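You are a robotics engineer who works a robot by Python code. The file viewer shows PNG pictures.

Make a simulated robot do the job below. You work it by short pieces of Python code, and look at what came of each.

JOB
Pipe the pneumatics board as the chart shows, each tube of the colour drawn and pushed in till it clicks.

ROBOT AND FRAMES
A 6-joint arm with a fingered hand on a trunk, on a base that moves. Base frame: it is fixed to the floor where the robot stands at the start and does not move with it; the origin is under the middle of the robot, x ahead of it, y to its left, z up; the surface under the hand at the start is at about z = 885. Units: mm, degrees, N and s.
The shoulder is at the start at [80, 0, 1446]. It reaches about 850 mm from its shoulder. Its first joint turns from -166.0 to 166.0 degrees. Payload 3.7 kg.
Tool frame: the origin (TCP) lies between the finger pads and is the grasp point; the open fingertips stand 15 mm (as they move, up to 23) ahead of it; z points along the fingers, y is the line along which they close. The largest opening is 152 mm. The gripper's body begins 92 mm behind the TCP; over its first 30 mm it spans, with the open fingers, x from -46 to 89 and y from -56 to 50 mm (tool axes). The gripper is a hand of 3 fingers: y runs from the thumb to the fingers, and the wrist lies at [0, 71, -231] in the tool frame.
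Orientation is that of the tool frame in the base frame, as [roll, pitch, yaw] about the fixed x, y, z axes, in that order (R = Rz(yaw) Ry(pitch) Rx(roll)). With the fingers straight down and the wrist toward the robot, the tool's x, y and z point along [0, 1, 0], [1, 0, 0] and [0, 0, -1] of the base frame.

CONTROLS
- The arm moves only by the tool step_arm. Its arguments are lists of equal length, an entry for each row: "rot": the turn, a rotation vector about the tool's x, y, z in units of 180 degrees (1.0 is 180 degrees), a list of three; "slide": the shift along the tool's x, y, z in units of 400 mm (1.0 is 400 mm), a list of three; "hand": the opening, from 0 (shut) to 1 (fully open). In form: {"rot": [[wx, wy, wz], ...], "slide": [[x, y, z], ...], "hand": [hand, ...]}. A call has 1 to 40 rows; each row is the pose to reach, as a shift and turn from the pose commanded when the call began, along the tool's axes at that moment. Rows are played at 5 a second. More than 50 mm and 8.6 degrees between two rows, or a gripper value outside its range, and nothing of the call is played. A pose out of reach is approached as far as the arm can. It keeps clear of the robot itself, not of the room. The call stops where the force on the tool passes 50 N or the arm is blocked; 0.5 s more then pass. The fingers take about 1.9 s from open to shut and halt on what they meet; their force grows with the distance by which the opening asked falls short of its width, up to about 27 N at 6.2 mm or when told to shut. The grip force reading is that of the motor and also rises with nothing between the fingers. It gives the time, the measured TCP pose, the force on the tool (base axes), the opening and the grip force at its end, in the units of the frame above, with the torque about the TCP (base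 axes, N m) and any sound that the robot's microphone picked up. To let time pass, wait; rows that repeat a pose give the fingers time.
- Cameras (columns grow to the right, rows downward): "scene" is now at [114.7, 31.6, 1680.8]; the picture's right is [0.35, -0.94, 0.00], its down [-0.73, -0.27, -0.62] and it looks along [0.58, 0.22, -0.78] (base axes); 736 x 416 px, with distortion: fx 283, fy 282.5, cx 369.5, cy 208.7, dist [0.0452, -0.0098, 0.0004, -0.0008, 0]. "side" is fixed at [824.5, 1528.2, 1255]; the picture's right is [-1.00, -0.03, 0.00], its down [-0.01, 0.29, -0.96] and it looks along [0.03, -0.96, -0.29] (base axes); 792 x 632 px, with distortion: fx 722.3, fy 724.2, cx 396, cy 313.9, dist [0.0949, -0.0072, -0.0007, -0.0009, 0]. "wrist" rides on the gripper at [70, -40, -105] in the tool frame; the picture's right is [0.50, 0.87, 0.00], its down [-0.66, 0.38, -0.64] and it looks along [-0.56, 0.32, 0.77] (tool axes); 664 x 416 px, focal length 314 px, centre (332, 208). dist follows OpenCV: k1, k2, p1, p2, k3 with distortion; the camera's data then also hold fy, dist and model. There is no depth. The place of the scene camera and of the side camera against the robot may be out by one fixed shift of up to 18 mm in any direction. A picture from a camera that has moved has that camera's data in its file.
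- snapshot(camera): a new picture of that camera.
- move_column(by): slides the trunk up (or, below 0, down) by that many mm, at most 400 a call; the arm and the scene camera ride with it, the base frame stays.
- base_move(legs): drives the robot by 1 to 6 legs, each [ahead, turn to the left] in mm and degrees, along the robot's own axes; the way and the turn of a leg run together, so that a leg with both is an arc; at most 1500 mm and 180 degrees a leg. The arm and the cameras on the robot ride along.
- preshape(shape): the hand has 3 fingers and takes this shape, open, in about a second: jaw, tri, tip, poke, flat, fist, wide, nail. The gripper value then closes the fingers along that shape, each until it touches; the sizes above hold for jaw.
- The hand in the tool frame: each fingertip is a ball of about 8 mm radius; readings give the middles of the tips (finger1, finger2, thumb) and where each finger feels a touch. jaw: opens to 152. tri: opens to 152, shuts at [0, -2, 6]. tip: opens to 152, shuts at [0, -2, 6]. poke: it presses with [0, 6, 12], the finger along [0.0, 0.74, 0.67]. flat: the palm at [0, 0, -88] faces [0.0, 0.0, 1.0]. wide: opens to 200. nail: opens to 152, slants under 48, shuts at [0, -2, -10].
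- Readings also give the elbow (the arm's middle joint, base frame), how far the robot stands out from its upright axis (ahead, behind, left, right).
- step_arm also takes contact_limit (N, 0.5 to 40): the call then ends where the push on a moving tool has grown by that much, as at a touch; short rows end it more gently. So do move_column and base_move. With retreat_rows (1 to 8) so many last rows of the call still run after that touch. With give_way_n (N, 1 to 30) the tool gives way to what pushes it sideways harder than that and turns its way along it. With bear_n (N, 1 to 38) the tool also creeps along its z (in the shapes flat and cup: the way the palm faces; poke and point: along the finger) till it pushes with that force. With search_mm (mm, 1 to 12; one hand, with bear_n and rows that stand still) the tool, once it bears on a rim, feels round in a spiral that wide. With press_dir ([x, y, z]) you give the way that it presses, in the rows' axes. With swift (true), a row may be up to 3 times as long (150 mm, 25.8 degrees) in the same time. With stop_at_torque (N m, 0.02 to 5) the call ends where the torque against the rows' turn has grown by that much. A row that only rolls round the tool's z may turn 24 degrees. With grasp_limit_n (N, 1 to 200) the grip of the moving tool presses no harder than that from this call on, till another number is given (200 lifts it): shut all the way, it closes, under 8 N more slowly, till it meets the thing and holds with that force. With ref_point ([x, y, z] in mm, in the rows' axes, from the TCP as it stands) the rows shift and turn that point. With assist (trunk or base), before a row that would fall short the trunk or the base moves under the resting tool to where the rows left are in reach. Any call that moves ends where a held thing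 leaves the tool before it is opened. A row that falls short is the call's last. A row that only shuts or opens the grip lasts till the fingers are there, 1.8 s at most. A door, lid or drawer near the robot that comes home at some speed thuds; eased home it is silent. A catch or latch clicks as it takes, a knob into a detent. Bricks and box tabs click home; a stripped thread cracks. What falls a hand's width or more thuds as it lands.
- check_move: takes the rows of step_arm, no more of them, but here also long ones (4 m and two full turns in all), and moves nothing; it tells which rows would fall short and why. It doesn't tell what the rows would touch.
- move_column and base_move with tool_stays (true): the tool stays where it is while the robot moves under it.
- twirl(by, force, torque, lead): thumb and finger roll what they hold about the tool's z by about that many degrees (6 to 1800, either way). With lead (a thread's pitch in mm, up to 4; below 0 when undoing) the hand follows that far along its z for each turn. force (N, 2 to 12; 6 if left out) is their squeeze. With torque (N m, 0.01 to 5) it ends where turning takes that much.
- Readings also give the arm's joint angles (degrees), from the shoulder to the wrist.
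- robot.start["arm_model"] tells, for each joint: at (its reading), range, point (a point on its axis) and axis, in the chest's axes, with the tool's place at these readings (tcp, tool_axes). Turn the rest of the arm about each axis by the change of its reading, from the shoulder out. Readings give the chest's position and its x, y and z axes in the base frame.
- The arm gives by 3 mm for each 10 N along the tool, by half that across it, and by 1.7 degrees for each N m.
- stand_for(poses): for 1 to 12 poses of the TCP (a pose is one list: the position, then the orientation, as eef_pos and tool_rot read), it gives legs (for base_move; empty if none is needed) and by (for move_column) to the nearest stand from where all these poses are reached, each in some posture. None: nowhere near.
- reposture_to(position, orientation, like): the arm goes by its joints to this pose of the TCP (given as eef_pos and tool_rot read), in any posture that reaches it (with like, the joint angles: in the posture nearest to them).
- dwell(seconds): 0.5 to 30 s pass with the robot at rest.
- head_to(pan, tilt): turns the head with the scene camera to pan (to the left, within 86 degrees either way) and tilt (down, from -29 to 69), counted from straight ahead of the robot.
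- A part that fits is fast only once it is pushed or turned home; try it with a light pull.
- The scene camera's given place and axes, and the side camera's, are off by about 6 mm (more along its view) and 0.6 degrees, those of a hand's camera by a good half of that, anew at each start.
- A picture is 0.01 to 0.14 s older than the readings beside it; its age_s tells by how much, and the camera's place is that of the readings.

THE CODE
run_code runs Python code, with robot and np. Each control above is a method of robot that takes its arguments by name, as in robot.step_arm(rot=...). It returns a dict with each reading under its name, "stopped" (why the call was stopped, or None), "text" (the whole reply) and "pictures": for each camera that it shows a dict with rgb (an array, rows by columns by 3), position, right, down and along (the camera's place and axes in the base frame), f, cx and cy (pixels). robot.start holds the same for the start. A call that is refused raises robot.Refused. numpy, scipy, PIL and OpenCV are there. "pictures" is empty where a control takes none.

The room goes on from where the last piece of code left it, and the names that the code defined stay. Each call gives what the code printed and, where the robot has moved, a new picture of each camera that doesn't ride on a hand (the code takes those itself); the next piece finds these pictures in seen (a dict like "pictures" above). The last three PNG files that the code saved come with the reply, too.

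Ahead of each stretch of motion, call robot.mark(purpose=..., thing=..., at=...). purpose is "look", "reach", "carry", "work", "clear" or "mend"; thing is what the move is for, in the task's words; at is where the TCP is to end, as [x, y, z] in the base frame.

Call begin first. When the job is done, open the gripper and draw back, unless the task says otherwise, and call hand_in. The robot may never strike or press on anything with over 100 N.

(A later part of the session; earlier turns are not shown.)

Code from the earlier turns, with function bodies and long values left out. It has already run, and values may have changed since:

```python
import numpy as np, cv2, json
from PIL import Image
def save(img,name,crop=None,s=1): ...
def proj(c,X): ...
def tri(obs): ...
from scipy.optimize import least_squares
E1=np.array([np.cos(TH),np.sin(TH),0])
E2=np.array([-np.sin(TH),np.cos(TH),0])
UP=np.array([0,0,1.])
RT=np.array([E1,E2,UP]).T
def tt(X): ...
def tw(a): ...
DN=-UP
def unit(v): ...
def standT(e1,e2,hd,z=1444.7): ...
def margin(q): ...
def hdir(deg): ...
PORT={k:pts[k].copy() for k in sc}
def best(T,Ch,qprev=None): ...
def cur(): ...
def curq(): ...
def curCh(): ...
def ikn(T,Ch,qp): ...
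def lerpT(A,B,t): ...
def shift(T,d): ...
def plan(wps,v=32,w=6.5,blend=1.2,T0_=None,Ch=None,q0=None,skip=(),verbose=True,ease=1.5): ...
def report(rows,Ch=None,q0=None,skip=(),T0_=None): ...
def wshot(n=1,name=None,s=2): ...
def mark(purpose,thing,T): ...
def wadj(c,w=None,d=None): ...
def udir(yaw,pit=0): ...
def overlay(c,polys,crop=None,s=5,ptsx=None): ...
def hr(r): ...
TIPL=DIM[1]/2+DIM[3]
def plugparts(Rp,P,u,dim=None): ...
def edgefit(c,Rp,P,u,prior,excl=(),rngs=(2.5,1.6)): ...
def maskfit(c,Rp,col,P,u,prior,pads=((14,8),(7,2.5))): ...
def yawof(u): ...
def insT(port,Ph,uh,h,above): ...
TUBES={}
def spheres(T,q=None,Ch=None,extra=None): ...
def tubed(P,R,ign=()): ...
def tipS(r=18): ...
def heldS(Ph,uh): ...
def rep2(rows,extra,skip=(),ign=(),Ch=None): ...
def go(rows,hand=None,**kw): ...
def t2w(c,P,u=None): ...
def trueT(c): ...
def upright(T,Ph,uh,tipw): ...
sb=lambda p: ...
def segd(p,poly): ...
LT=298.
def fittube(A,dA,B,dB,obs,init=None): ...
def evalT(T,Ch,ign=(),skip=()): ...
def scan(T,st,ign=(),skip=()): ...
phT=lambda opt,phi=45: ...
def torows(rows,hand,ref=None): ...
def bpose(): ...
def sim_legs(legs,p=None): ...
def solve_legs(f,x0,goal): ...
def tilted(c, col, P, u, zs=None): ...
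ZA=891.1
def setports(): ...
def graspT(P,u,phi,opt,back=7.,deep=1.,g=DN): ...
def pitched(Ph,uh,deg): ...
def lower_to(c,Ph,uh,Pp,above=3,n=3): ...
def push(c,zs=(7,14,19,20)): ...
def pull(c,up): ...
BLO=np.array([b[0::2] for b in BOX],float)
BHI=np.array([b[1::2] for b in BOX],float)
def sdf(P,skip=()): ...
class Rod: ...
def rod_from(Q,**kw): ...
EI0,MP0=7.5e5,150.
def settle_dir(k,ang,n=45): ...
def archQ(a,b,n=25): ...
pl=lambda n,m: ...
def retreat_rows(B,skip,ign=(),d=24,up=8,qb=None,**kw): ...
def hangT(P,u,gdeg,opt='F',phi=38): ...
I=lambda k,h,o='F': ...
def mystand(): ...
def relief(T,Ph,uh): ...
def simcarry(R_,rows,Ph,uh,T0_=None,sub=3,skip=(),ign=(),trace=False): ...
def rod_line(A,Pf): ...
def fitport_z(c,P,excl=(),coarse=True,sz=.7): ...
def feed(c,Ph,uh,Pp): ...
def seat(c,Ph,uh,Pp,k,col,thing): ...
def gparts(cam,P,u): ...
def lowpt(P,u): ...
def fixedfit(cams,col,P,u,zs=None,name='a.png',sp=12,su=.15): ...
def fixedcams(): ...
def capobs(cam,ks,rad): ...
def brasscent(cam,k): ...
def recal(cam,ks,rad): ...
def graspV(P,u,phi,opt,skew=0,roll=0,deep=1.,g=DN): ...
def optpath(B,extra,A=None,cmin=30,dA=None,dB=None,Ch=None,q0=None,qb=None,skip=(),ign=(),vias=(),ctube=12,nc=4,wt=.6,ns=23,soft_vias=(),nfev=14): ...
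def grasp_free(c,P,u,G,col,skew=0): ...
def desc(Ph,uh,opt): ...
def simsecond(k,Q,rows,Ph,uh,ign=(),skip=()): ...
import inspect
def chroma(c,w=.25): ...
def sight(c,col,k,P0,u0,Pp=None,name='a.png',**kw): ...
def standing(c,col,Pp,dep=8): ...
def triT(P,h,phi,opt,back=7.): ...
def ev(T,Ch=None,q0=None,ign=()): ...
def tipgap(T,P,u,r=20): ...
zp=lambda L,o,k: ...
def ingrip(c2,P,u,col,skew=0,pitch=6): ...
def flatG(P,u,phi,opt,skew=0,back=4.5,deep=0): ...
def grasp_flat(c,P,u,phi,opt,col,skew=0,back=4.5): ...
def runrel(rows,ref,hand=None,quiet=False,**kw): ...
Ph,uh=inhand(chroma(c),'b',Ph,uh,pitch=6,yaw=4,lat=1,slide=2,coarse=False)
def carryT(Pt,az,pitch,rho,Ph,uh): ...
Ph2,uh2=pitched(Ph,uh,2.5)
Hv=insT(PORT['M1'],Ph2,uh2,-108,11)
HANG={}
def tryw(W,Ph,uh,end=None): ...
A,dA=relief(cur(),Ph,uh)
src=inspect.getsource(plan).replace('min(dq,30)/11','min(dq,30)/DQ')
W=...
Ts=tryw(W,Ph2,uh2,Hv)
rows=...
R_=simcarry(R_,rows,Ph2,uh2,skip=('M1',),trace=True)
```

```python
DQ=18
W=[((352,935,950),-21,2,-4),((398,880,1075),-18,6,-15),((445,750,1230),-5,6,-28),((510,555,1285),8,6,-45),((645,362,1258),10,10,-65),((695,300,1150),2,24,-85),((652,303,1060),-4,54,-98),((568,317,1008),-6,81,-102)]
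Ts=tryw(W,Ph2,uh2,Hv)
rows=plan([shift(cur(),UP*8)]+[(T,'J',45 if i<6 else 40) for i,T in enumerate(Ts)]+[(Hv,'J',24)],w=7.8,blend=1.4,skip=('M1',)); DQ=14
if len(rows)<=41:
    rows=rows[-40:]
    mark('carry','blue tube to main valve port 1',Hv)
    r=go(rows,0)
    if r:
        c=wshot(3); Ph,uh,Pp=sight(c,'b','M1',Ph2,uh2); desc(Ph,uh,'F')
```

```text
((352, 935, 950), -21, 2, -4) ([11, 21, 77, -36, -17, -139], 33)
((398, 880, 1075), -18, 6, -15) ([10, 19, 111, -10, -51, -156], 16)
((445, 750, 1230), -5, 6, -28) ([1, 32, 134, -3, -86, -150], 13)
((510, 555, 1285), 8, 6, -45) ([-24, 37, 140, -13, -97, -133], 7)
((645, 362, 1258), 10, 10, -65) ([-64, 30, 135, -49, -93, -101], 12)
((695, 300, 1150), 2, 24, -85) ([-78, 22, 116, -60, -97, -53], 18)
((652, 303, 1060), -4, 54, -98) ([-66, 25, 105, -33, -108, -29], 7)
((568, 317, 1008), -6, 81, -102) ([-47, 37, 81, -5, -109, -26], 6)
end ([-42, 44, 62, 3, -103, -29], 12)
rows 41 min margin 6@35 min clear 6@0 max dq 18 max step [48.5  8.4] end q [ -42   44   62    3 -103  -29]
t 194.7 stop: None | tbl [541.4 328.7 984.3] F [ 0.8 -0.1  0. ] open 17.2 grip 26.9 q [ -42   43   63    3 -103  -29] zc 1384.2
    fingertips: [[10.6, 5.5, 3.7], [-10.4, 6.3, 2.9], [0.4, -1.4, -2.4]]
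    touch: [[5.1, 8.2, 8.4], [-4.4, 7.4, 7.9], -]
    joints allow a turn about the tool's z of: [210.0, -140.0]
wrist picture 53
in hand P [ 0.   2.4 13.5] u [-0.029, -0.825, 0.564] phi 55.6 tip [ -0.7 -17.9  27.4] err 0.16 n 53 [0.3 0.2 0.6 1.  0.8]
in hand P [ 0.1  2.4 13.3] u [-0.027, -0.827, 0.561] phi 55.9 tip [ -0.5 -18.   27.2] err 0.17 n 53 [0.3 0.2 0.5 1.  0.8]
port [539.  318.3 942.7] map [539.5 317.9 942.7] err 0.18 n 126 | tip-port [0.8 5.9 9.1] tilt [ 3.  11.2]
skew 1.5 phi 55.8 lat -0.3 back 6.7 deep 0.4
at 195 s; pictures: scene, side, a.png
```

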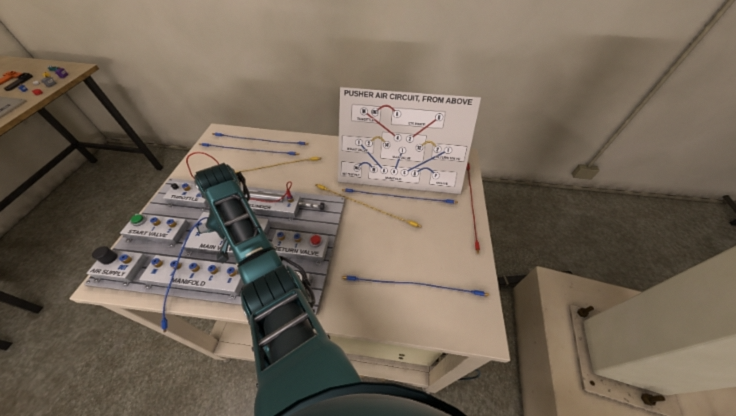

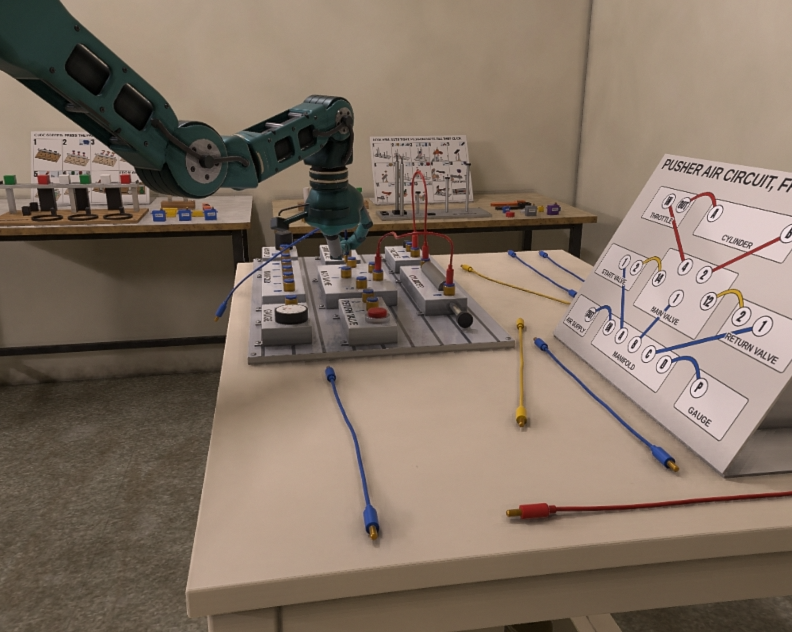

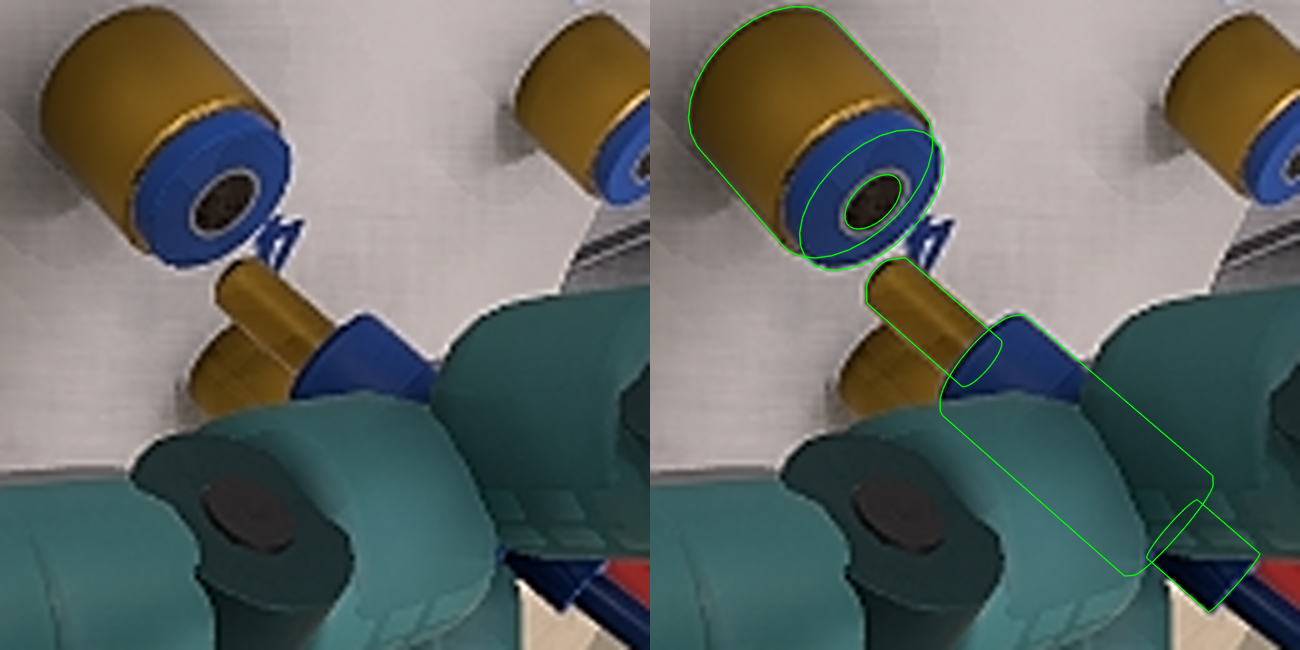

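```python
Tc=trueT(c); B=upright(Tc,Ph,uh,Pp+UP*4)
for dz in (0,17,20):
    T=shift(B,DN*dz); P_,R_=spheres(T); print(dz,ev(T),(sdf(P_,('M1',))-R_)[:15].round(),tubed(P_,R_).min().round())
print(BLO,BHI)
for php in (50,46):
    a,b=pitched(Ph,uh,php-55.8); T=shift(upright(Tc,a,b,Pp),DN*14); P_,R_=spheres(T); print(php,ev(T),(sdf(P_,('M1',))-R_)[:15].round())
```

```text
0 ('m21 c23 t22', [-39, 35, 71, 10, -94, -31]) [63. 77. 80. 90. 98. 23. 30. 41. 61. 81. 23. 24. 24. 40. 57.] 22.0
17 ('m24 c6 t16', [-39, 35, 68, 10, -90, -31]) [46. 60. 65. 75. 82. 15. 17. 27. 48. 69.  6.  7.  7. 23. 40.] 17.0
20 ('m25 c3 t16', [-39, 35, 68, 10, -90, -31]) [43. 57. 63. 72. 79. 15. 15. 24. 46. 68.  3.  4.  4. 20. 37.] 16.0
[[  0.   0. 860.]
 [ 30.  30. 800.]
 [324.   8. 883.]
 [618. 463. 883.]
 [619. 166. 883.]
 [618.  29. 883.]
 [498. 452. 883.]
 [467. 216. 883.]
 [497.  31. 883.]
 [362. 252. 883.]
 [362.  72. 883.]
 [373. 296. 883.]
 [374. 483. 900.]] [[ 740.  1075.   885.2]
 [ 710.  1045.   870. ]
 [ 707.   612.   895.2]
 [ 689.   580.   924.7]
 [ 689.   412.   924.7]
 [ 688.   132.   924.7]
 [ 570.   602.   924.7]
 [ 587.   418.   924.7]
 [ 569.   182.   924.7]
 [ 432.   484.   924.7]
 [ 432.   202.   924.7]
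 [ 397.   438.   939. ]
 [ 397.   562.   925. ]]
50 ('m20 c13 t15', [-40, 38, 65, 6, -95, -30]) [47. 61. 68. 78. 89. 15. 17. 27. 47. 69.  9. 12. 14. 31. 50.]
46 ('m17 c19 t15', [-41, 41, 61, 4, -98, -29]) [47. 62. 71. 82. 95. 15. 17. 27. 47. 69. 12. 17. 20. 38. 57.]
at 195 s; pictures: none, as the robot has not moved
```

```python
def finish(c,Ph,uh,Pp,k,col,thing,force=False):
    tip,uw=t2w(c,Ph+uh*TIPL,uh); tilt=np.degrees(np.arccos(-uw[2])); off=np.linalg.norm((tip-Pp)[:2])
    if (tilt>4.5 or off>4) and not force:
        mark('carry',thing,Pp+UP*35); lower_to(c,Ph,uh,Pp,above=4,n=4 if tilt>7 else 3)
        c=wshot(3); Ph,uh,Pp=sight(c,col,k,Ph,uh,Pp=Pp,coarse=False)
        tip,uw=t2w(c,Ph+uh*TIPL,uh); tilt=np.degrees(np.arccos(-uw[2])); off=np.linalg.norm((tip-Pp)[:2])
        if tilt>4.5 or off>3: print('CHECK'); return c,Ph,uh,Pp,False
    c,ok=seat(c,Ph,uh,Pp,k,col,thing); print('seated',ok); return c,Ph,uh,Pp,ok
c,Ph,uh,Pp,ok=finish(c,Ph,uh,Pp,'M1','b','blue tube into main valve port 1')
```

```text
t 196.0 stop: None | tbl [543.6 329.  978.6] F [-0.8  0.3 -0.6] open 17.2 grip 27.0 q [-39  35  72  10 -94 -30] zc 1384.2
    fingertips: [[10.6, 5.5, 3.7], [-10.4, 6.3, 2.9], [0.4, -1.4, -2.4]]
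    touch: [[5.1, 8.5, 7.5], [-4.6, 7.0, 7.6], -]
    joints allow a turn about the tool's z of: [210.0, -120.0]
wrist picture 54
in hand P [ 0.1  2.3 13.4] u [-0.041, -0.816, 0.577] phi 54.8 tip [ -0.9 -17.8  27.6] err 0.16 n 57 [0.3 0.2 0.5 1.  0.8]
in hand P [ 0.2  2.2 13.3] u [-0.043, -0.814, 0.58] phi 54.6 tip [ -0.9 -17.8  27.5] err 0.15 n 57 [0.3 0.2 0.5 1.  0.8]
port [539.9 318.5 942.4] map [539.5 317.9 942.7] err 0.17 n 126 | tip-port [ 0.4 -0.4  3.8] tilt [-1.1 -0.7]
t 198.4 stop: stopped in row 9: the force on the tool changed by as much as was asked; the commanded pose now lies on the row's line, as far along as the tool got | tbl [542.1 328.9 966.4] F [ 0.4 -0.5  0.3] open 17.2 grip 26.8 q [-39  36  68  10 -92 -31] zc 1384.1
    fingertips: [[10.6, 5.5, 3.7], [-10.7, 5.0, 2.5], [0.4, -1.4, -2.4]]
    touch: [[5.1, 8.4, 7.8], [-5.3, 6.7, 8.7], -]
    joints allow a turn about the tool's z of: [210.0, -120.0]
    stopped in row 9: the force on the tool changed by as much as was asked; the commanded pose now lies on the row's line, as far along as the tool got
wrist picture 55
stem depth about 7.2
t 199.5 stop: None | tbl [542.6 330.7 958.1] F [ 1.9 -0.1 16.4] open 17.5 grip 27.2 q [-39  35  66  10 -89 -32] zc 1384.7
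    fingertips: [[10.6, 5.5, 3.7], [-10.4, 5.7, 3.3], [0.4, -0.1, -2.5]]
    touch: [[4.6, 7.4, 7.6], [-5.4, 7.2, 8.3], -]
    joints allow a turn about the tool's z of: [210.0, -120.0]
    heard: snap
wrist picture 56
moved [ 1.2 -0.  -9.1]
t 200.3 stop: None | tbl [542.8 331.  958.6] F [ 0.9 -3.  -1.9] open 17.7 grip 27.4 q [-39  36  67  10 -92 -31] zc 1384.2
    fingertips: [[10.6, 5.5, 3.7], [-10.4, 5.7, 3.3], [0.4, -0.1, -2.5]]
    touch: [[5.2, 8.1, 8.7], [-5.5, 6.9, 8.0], -]
    joints allow a turn about the tool's z of: [210.0, -120.0]
wrist picture 57
moved [-0.1  1.1  1.6]
seated True
at 200 s; pictures: scene, side, a.png, b.png
```

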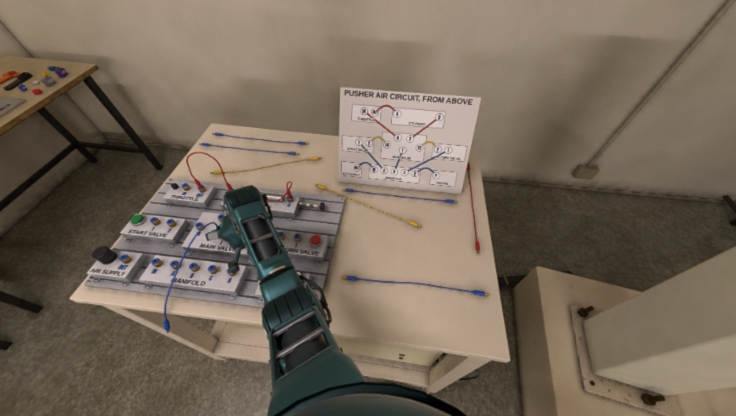

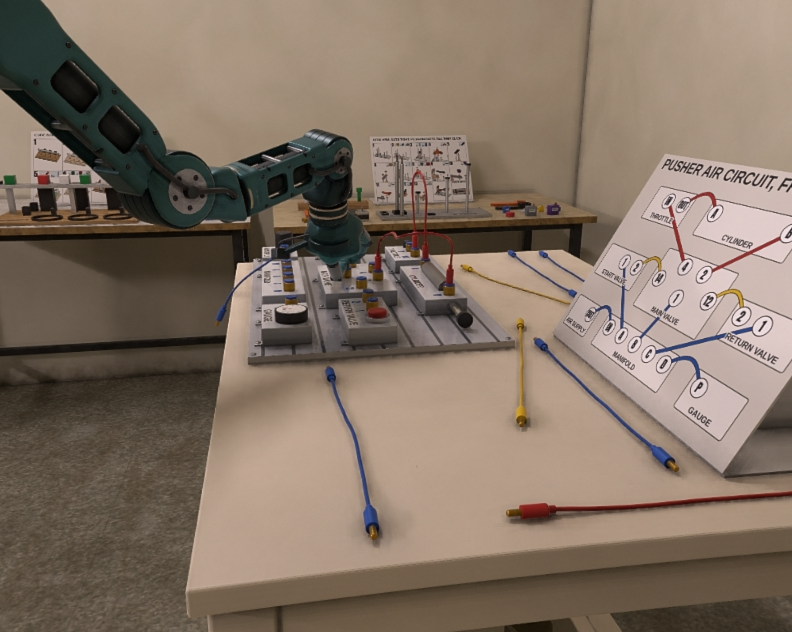

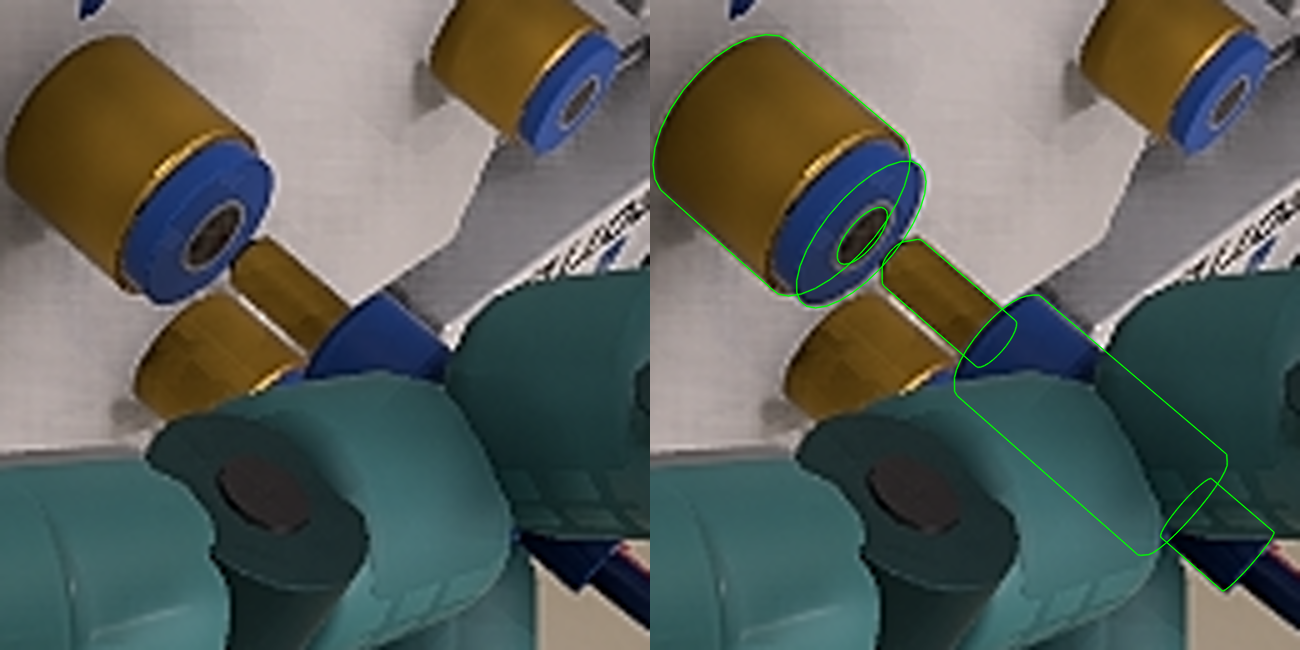

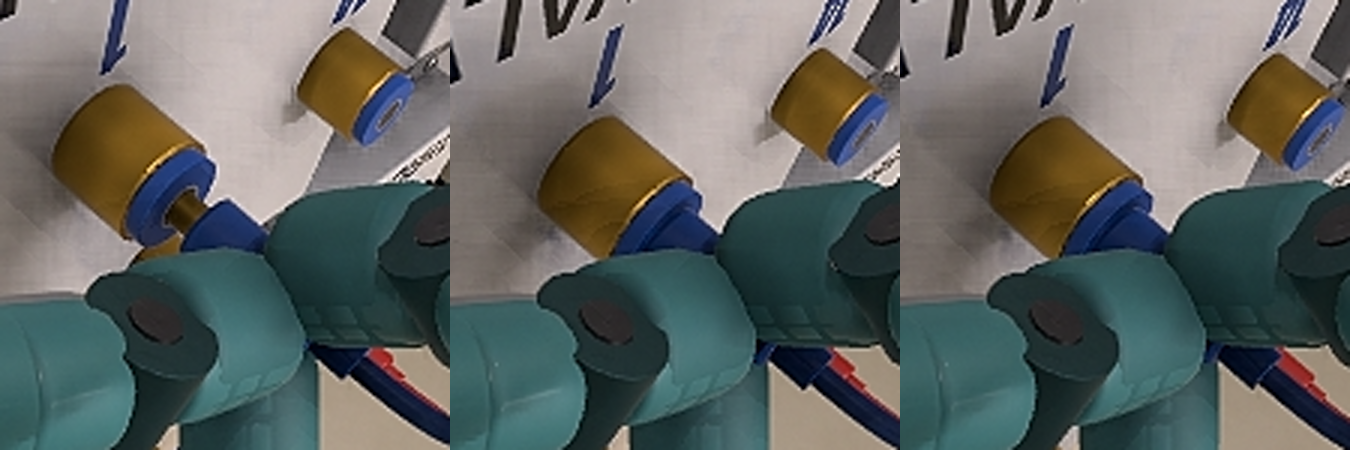

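```python
cams=fixedcams(); cams[0]=recal(cams[0],['R1','R2','P','SUP','IN','A','B','C','D','S1','S2','M14'],5)
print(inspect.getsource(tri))
P=tri([cams[0],cams[1]],[(167,326),(222,312)]) if False else None
def tri2(obs):
    f=lambda X:np.concatenate([proj(cm,[X])[0]-px for cm,px in obs]); o=least_squares(f,tw(np.array([600.,400,950]))); print('tri',tt(o.x),np.round(o.fun,1)); return o.x
P=tri2([(cams[0],(167,325)),(cams[1],(222,312))])
P,u=fixedfit(cams,'b',P,udir(-10,62),su=.3)
save(cams[0]['rgb'],'b.png',(120,190,280,350),5); save(cams[1]['rgb'],'c.png',(200,200,380,340),5)
```

```text
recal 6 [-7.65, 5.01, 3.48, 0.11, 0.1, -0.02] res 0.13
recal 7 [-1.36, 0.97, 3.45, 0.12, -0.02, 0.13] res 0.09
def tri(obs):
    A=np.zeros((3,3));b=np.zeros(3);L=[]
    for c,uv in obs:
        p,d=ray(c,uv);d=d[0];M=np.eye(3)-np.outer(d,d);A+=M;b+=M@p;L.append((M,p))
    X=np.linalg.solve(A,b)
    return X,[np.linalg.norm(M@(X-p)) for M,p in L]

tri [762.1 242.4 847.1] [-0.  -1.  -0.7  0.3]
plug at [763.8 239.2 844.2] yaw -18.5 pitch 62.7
at 202 s; pictures: a.png, b.png, c.png
```

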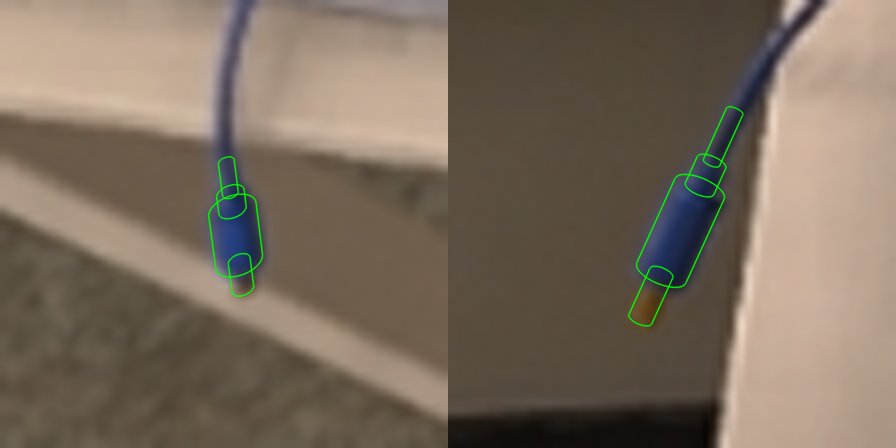

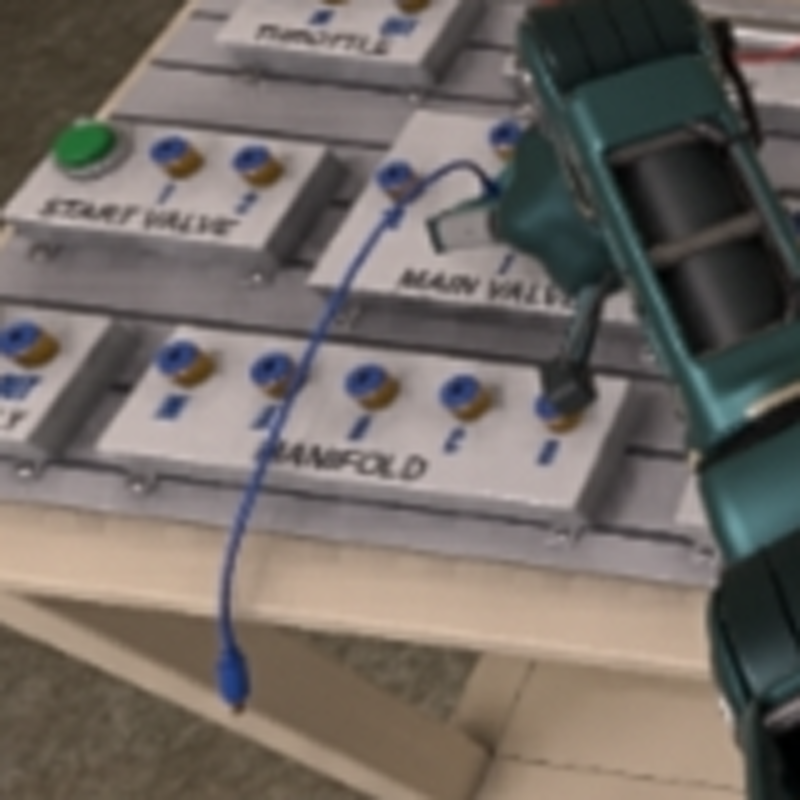

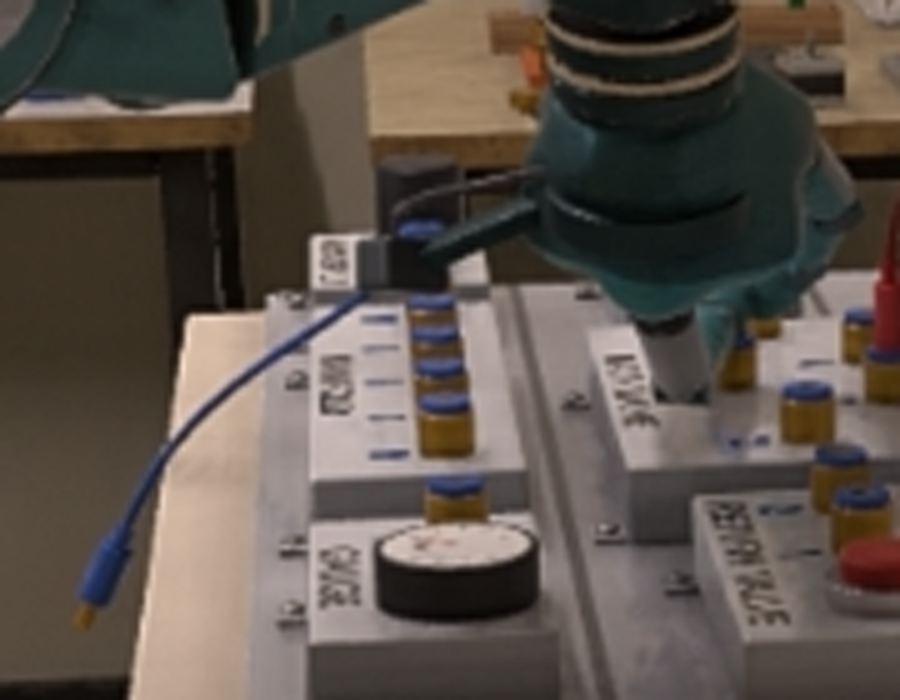

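```python
def hangG(P,u,gdeg,opt='F',phi=38,back=5.,deep=.6): return graspT(P,u,phi,opt,back=back,deep=deep,g=hdir(gdeg)+DN*.01)
for phi in (38,43):
    for g in (150,160,170,180,190,200):
        T=hangG(P,u,g,phi=phi); print(phi,g,ev(T),(sdf(spheres(T,extra=tipS(20))[0])-spheres(T,extra=tipS(20))[1]).min().round())
for h in (150,165,180,-165): print(h,ev(I('B',h)),ev(insT(PORT['B'],*phT('F',52),h,-15)))
```

```text
38 150 None -10.0
38 160 None -5.0
38 170 None 2.0
38 180 None 7.0
38 190 ('m9 c0 t240', [-66, 48, 29, 29, -83, 48]) 0.0
38 200 ('m18 c-6 t232', [-65, 43, 39, 28, -87, 38]) -7.0
43 150 None -9.0
43 160 None -2.0
43 170 None 6.0
43 180 ('m0 c13 t266', [-69, 53, 19, 26, -74, 60]) 10.0
43 190 ('m19 c4 t259', [-68, 43, 40, 25, -83, 52]) 4.0
43 200 ('m27 c-4 t250', [-67, 38, 48, 25, -86, 42]) -5.0
150 None None
165 ('m16 c33 t162', [-68, 54, 36, -3, -90, 83]) ('m11 c24 t166', [-72, 54, 31, -12, -84, 87])
180 ('m16 c34 t154', [-67, 44, 56, -3, -99, 67]) ('m20 c26 t158', [-71, 41, 57, -11, -94, 69])
-165 ('m11 c33 t147', [-66, 39, 67, -2, -104, 50]) ('m17 c24 t150', [-69, 34, 71, -10, -98, 51])
at 202 s; pictures: none, as the robot has not moved
```

```python
st=mystand()
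def evz(T,z,st=None,ign=(),extra=None):
    Ch=standT(*(mystand() if st is None else st),z); q,m=best(T,Ch)
    if q is None: return None
    P_,R_=spheres(T,q,Ch,extra); return 'm%d c%d'%(m,(sdf(P_)-R_).min())
for z in (1310,1330,1350,1370,1385):
    print(z,[(phi,g,evz(hangG(P,u,g,phi=phi),z,extra=tipS(20))) for phi in (39,43) for g in (174,182)],'B',[(h,evz(I('B',h),z)) for h in (165,175)])
```

```text
1310 [(39, 174, 'm20 c5'), (39, 182, 'm17 c6'), (43, 174, 'm21 c7'), (43, 182, 'm17 c9')] B [(165, 'm9 c11'), (175, 'm4 c11')]
1330 [(39, 174, 'm13 c5'), (39, 182, 'm21 c6'), (43, 174, 'm18 c7'), (43, 182, 'm21 c9')] B [(165, 'm13 c11'), (175, 'm8 c11')]
1350 [(39, 174, 'm0 c5'), (39, 182, 'm17 c6'), (43, 174, 'm9 c7'), (43, 182, 'm22 c9')] B [(165, 'm17 c11'), (175, 'm11 c11')]
1370 [(39, 174, None), (39, 182, 'm7 c6'), (43, 174, None), (43, 182, 'm14 c9')] B [(165, 'm20 c11'), (175, 'm15 c11')]
1385 [(39, 174, None), (39, 182, None), (43, 174, None), (43, 182, 'm5 c9')] B [(165, 'm15 c11'), (175, 'm18 c11')]
at 202 s; pictures: none, as the robot has not moved
```

```python
ps=zp([(490,190),(478,168),(458,165),(420,192),(370,250),(320,340),(270,440),(235,540),(226,620)],(120,190),5)
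pd=zp([(360,300),(290,345),(220,395),(170,450),(130,530)],(200,200),5)
init=tw(np.array([[548,305,1005],[590,285,995],[640,270,960],[695,257,920],[735,248,888]],float))
TUBES['b']=fittube(PORT['M1']+UP*31,UP,P-u*19,-u,[(cams[0],ps),(cams[1],pd)],init=init)
Pf,uf=P,u
G=hangG(Pf,uf,186,phi=43); gv=unit(G[:3,2]-uf*(uf@G[:3,2])); B=shift(G,-gv*24-uf*4); print(ev(G),ev(B))
rows=retreat_rows(B,('M1',),dB=gv)
```

```text
tube [[539, 318, 974], [551, 319, 1008], [585, 309, 1012], [619, 291, 991], [645, 275, 965], [676, 260, 941], [709, 252, 918], [739, 246, 889]] len 317 cost 20
('m14 c7 t16', [-69, 46, 34, 25, -81, 56]) ('m27 c31 t31', [-70, 40, 48, 25, -88, 61])
rows 25 min margin 7@15 min clear 13@0 max dq 9 max step [31.9  6.5] end q [-70  40  48  25 -88  61]
 path [[543, 331, 958], [549, 351, 982], [555, 370, 1026], [570, 291, 1019], [643, 232, 1016], [737, 219, 1014], [801, 232, 980], [816, 241, 928], [805, 249, 877]]
 clear [5, 9, 13, 27, 36, 49, 59, 61, 60, 57, 44, 40, 46, 61, 67, 75, 79, 80, 81, 76, 68, 58, 51, 44, 38, 30, 27]
 tubes [8, 6, 7, 15, 20, 30, 37, 22, -3, 4, -1, 0, 21, 31, 43, 56, 67, 73, 74, 69, 64, 56, 48, 40, 31, 22, 19]
at 202 s; pictures: none, as the robot has not moved
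```

```python
rows=retreat_rows(B,('M1',),dB=gv+E2*-.3,soft_vias=[(.3,tw([630,400,1010])),(.68,tw([795,340,945]))],wt=2.5,nc=5)
```

```text
rows 19 min margin 7@9 min clear 13@0 max dq 7 max step [35.1  7.1] end q [-70  40  48  25 -88  61]
 path [[543, 331, 958], [550, 352, 982], [577, 363, 1002], [657, 321, 1004], [739, 279, 971], [802, 259, 916], [805, 254, 876]]
 clear [5, 9, 13, 29, 37, 44, 42, 39, 39, 43, 42, 43, 39, 46, 40, 40, 41, 41, 37, 29, 27]
 tubes [8, 6, 7, 15, 20, 22, 24, 25, 26, 26, 32, 38, 39, 38, 40, 42, 42, 40, 34, 22, 19]
at 202 s; pictures: none, as the robot has not moved
```

```python
mark('clear','blue tube, seated in main valve port 1',rows[3])
mark('reach','free end of the blue tube',G)
r=go(rows,hr(20))
def hanging(c,col,P,u,sp=6,su=.2,name='a.png'):
    Rp=wadj(c); P0=P.copy(); u0=u.copy(); pr=lambda P,u:np.r_[(P-P0)/sp,(u-u0)/su]
    P,u=maskfit(c,Rp,col,P,u,pr,pads=((30,16),(14,8),(7,2.5))); P,u,e,n,sd_=edgefit(chroma(c),Rp,P,u,pr)
    print('plug at',tt(P),'yaw %.1f pitch %.1f err %.2f n %d'%(yawof(u),-np.degrees(np.arcsin(u[2])),e,n),sd_)
    pa=plugparts(Rp,P,u); m=np.concatenate(pa[:3]).mean(0).astype(int); cr=(m[0]-75,m[1]-75,m[0]+75,m[1]+75)
    Image.fromarray(np.concatenate([overlay(c,[],cr,4),overlay(c,pa,cr,4)],1)).save(name); return P,u
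cams=fixedcams(); P1,u1=fixedfit(cams[1:],'b',Pf,uf,name='b.png',sp=5)
c=wshot(2); P,u=hanging(c,'b',Pf,uf)
```

```text
t 207.9 stop: None | tbl [789.8 244.7 871.1] F [ 0.5  0.2 -0.2] open 23.8 grip 0.1 q [-70  42  46  25 -87  61] zc 1384.1
    fingertips: [[17.5, 10.0, 6.3], [-18.0, 9.8, 6.0], [0.1, -19.6, 5.8]]
    joints allow a turn about the tool's z of: [100.0, -30.0]
plug at [764.3 239.4 844.1] yaw -34.4 pitch 59.7
wrist picture 58
plug at [763.7 243.  843.6] yaw -17.7 pitch 62.2 err 0.12 n 88 [0.8 0.2 0.9 1.3 0.6]
at 208 s; pictures: scene, side, b.png, a.png
```

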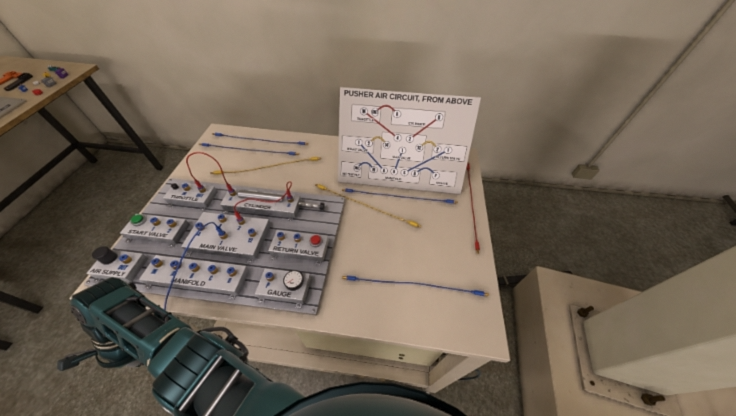

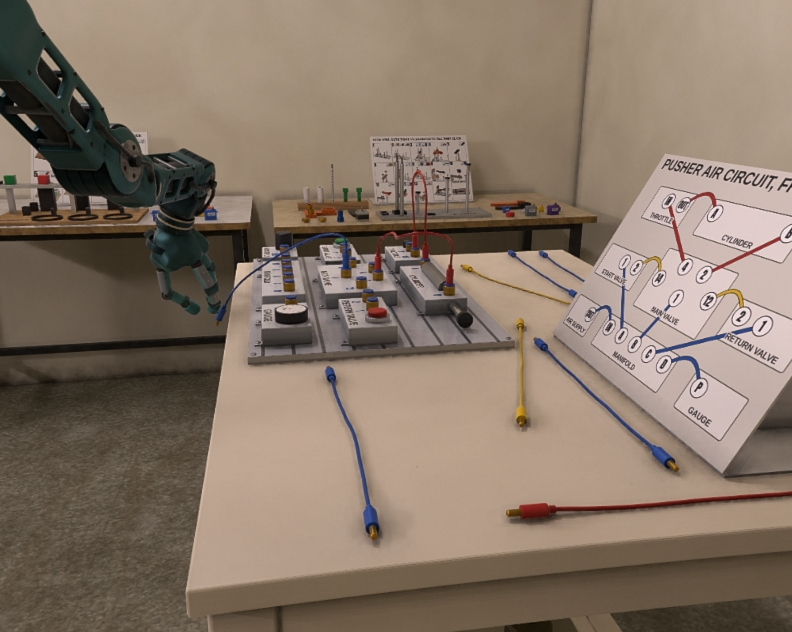

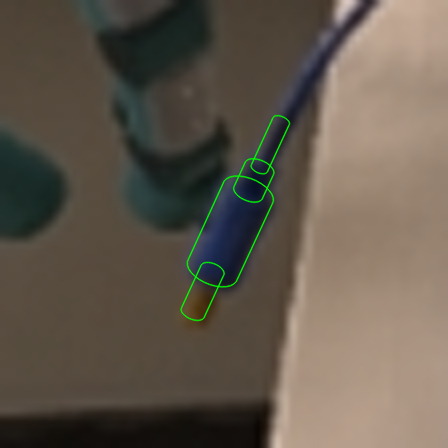

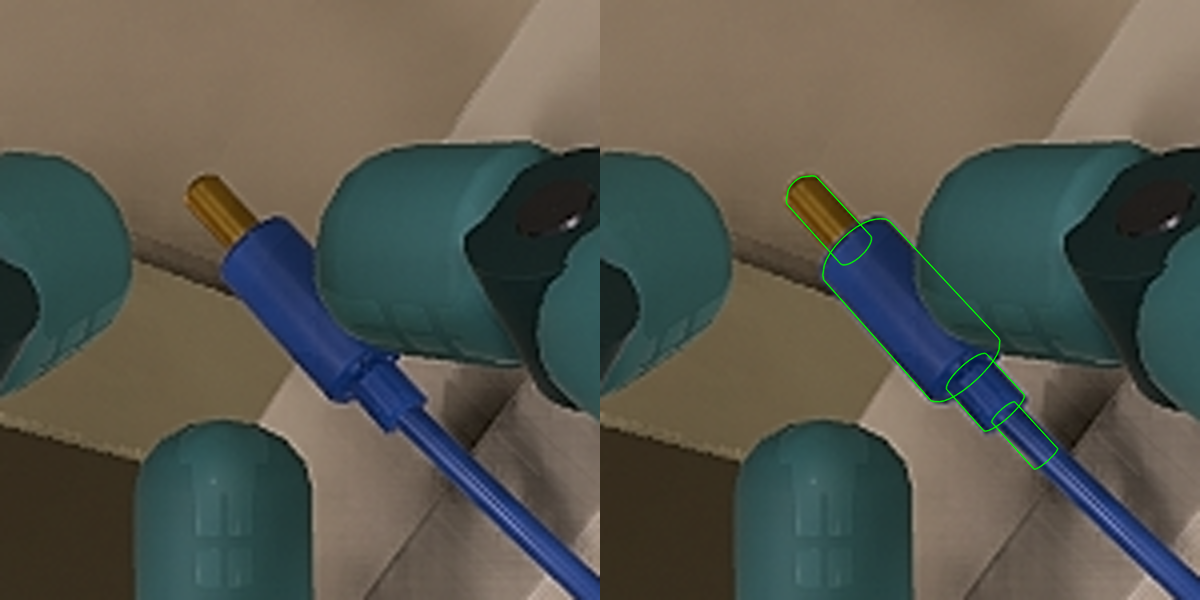

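```python
def grasp_free(c,P,u,G,col,skew=0,opt='F'):
    Tc=trueT(c); report([lerpT(Tc,G,.5),G])
    rows=[lerpT(Tc,G,t) for t in (.2,.55,.85,1,1,1,1)]
    r=runrel(rows,Tc,[hr(20)]*4+[hr(15),0,0])
    c2=wshot(2); Ph,uh=ingrip(c2,P,u,col,skew,8); desc(Ph,uh,opt); return c2,Ph,uh
G=hangG(P,u,185,phi=42,back=4.5,deep=.6); print(ev(G))
c,Ph,uh=grasp_free(c,P,u,G,'b')
```

```text
('m10 c6 t13', [-68, 47, 31, 26, -80, 55])
rows 2 min margin 11@1 min clear 6@1 max dq 9 max step [12.8  1.1] end q [-68  47  31  26 -80  55]
t 210.9 stop: stopped in row 7: the held thing left the tool; the commanded pose is now the measured one | tbl [772.  246.7 853.7] F [-0.4  0.5  0.8] open 12.0 grip 26.9 q [-68  47  31  26 -80  55] zc 1384.1
    mean force: [-0.19, 0.14, 0.15]
    fingertips: [[10.6, 5.5, 4.5], [-9.8, 6.5, 4.3], [-0.6, 0.8, -1.4]]
    touch: [[4.4, 6.9, 7.9], [-4.6, 6.6, 7.8], -]
    joints allow a turn about the tool's z of: [100.0, -10.0]
    stopped in row 7: the held thing left the tool; the commanded pose is now the measured one
wrist picture 59
expected [ 2.   4.9 12.7] [0.003, -0.672, 0.741]
in hand P [ 0.8  6.6 10.8] u [-0.029, -0.689, 0.725] phi 43.6 tip [  0.1 -10.3  28.7] err 0.14 n 57 [0.3 0.2 0.5 0.8 0.6]
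skew 1.7 phi 43.5 lat -1.0 back 1.7 deep 0.5
at 211 s; pictures: scene, side, a.png
```

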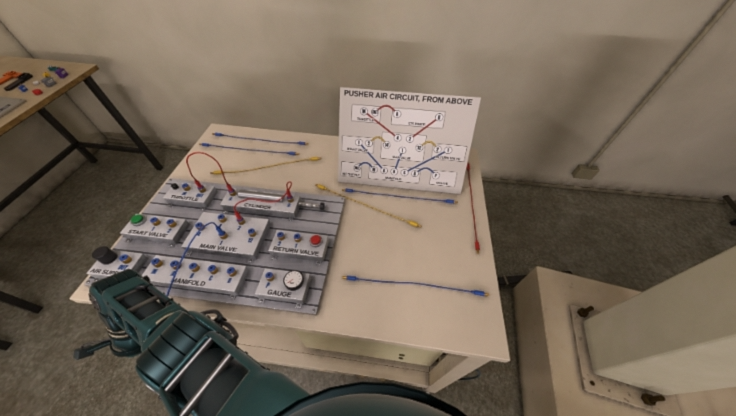

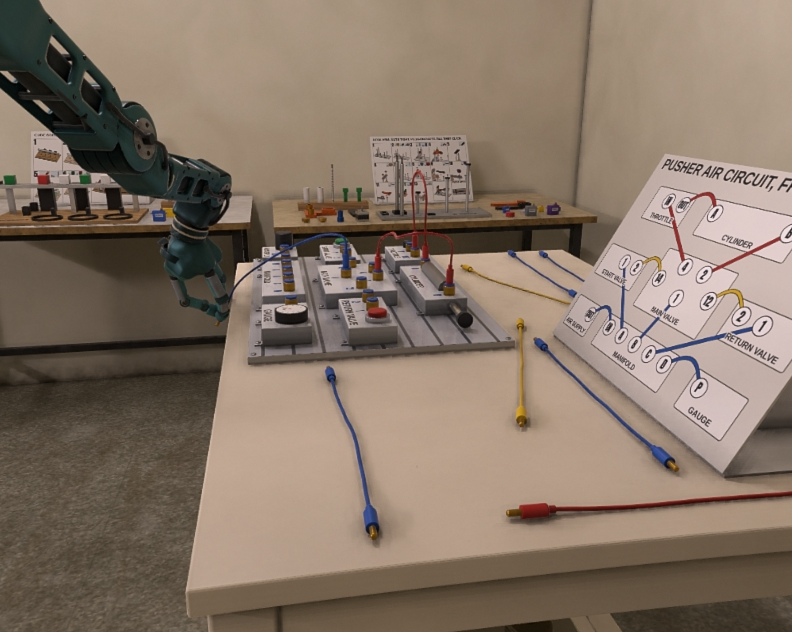

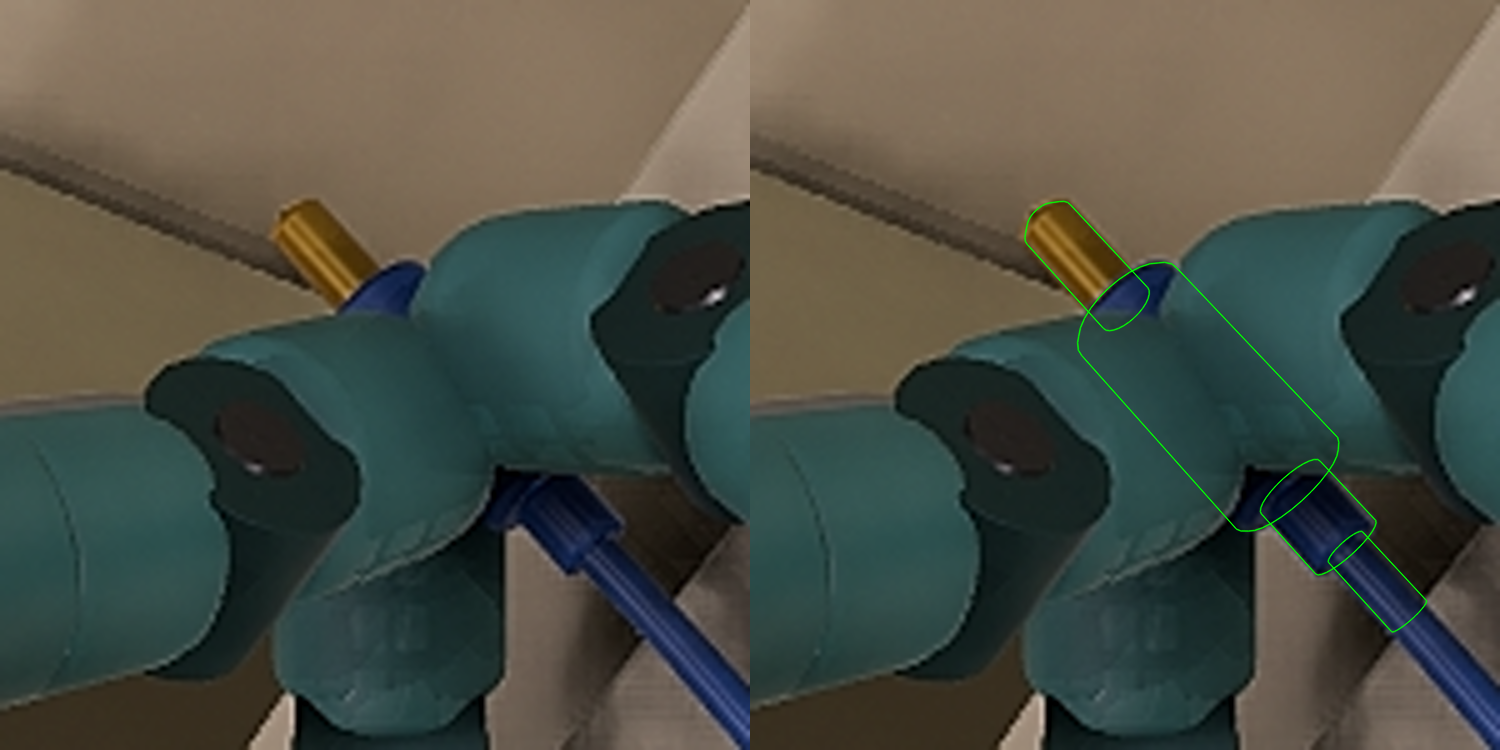

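```python
Ph2,uh2=pitched(Ph,uh,2)
Hv=insT(PORT['B'],Ph2,uh2,172,11); print(ev(Hv),ev(shift(Hv,DN*26)))
wps=optpath(Hv,heldS(Ph2,uh2),dA=UP+E1*.25,dB=DN,skip=('B',),ign=('b',),cmin=28)
rows=plan(wps,v=28,blend=1.0,skip=('B',)); rep2(rows,heldS(Ph2,uh2),('B',),('b',))
R2=simsecond('M1',TUBES['b'],rows,Ph2,uh2,ign=('b',),skip=('B',))
```

```text
('m17 c49 t21', [-69, 48, 53, -5, -98, 78]) ('m22 c29 t4', [-69, 47, 47, -5, -92, 78])
rows 12 min margin 12@0 min clear 9@0 max dq 7 max step [27.9  6.2] end q [-69  48  53  -5 -98  78]
 path [[774, 247, 856], [782, 247, 870], [784, 251, 895], [773, 255, 920], [756, 260, 941], [736, 266, 960], [713, 272, 974], [688, 279, 984], [667, 285, 989], [655, 289, 986], [653, 289, 982], [653, 289, 981]]
 clear [9, 19, 26, 28, 30, 39, 28, 29, 34, 33, 29, 29]
 span,gap,top [(253, 38, 1006), (254, 39, 1007), (246, 39, 1016), (229, 38, 1032), (208, 37, 1051), (186, 35, 1069), (163, 35, 1085), (140, 34, 1097), (120, 34, 1104), (110, 35, 1106), (108, 35, 1104), (108, 35, 1104)]
at 211 s; pictures: none, as the robot has not moved
```

```python
mark('carry','blue tube to manifold port B',Hv)
r=go(rows,0)
if r and not r['stopped']:
    c=wshot(3); Ph,uh,Pp=sight(c,'b','B',Ph2,uh2); desc(Ph,uh,'F')
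```

```text
t 213.8 stop: None | tbl [653.8 289.1 980.5] F [ 0.2  0.1 -0.2] open 11.9 grip 27.4 q [-69  48  53  -5 -98  78] zc 1384.1
    fingertips: [[10.6, 5.5, 4.5], [-9.8, 6.5, 4.3], [-0.6, 0.8, -1.4]]
    touch: [[5.2, 7.6, 7.7], [-4.6, 7.4, 8.0], -]
    joints allow a turn about the tool's z of: [90.0, -30.0]
wrist picture 60
in hand P [ 0.9  6.5 10.8] u [-0.026, -0.738, 0.674] phi 47.6 tip [  0.2 -11.7  27.4] err 0.15 n 58 [0.3 0.2 0.4 0.9 0.7]
in hand P [ 0.8  6.6 10.9] u [-0.022, -0.743, 0.669] phi 48.0 tip [  0.3 -11.7  27.4] err 0.14 n 57 [0.3 0.2 0.4 0.9 0.7]
port [642.1 289.2 942.6] map [641.3 290.4 942.7] err 0.20 n 138 | tip-port [ 1.1 -0.5  9.9] tilt [ 2.2 -1. ]
skew 1.2 phi 48.0 lat -1.0 back 1.8 deep 0.4
at 214 s; pictures: scene, side, a.png
```

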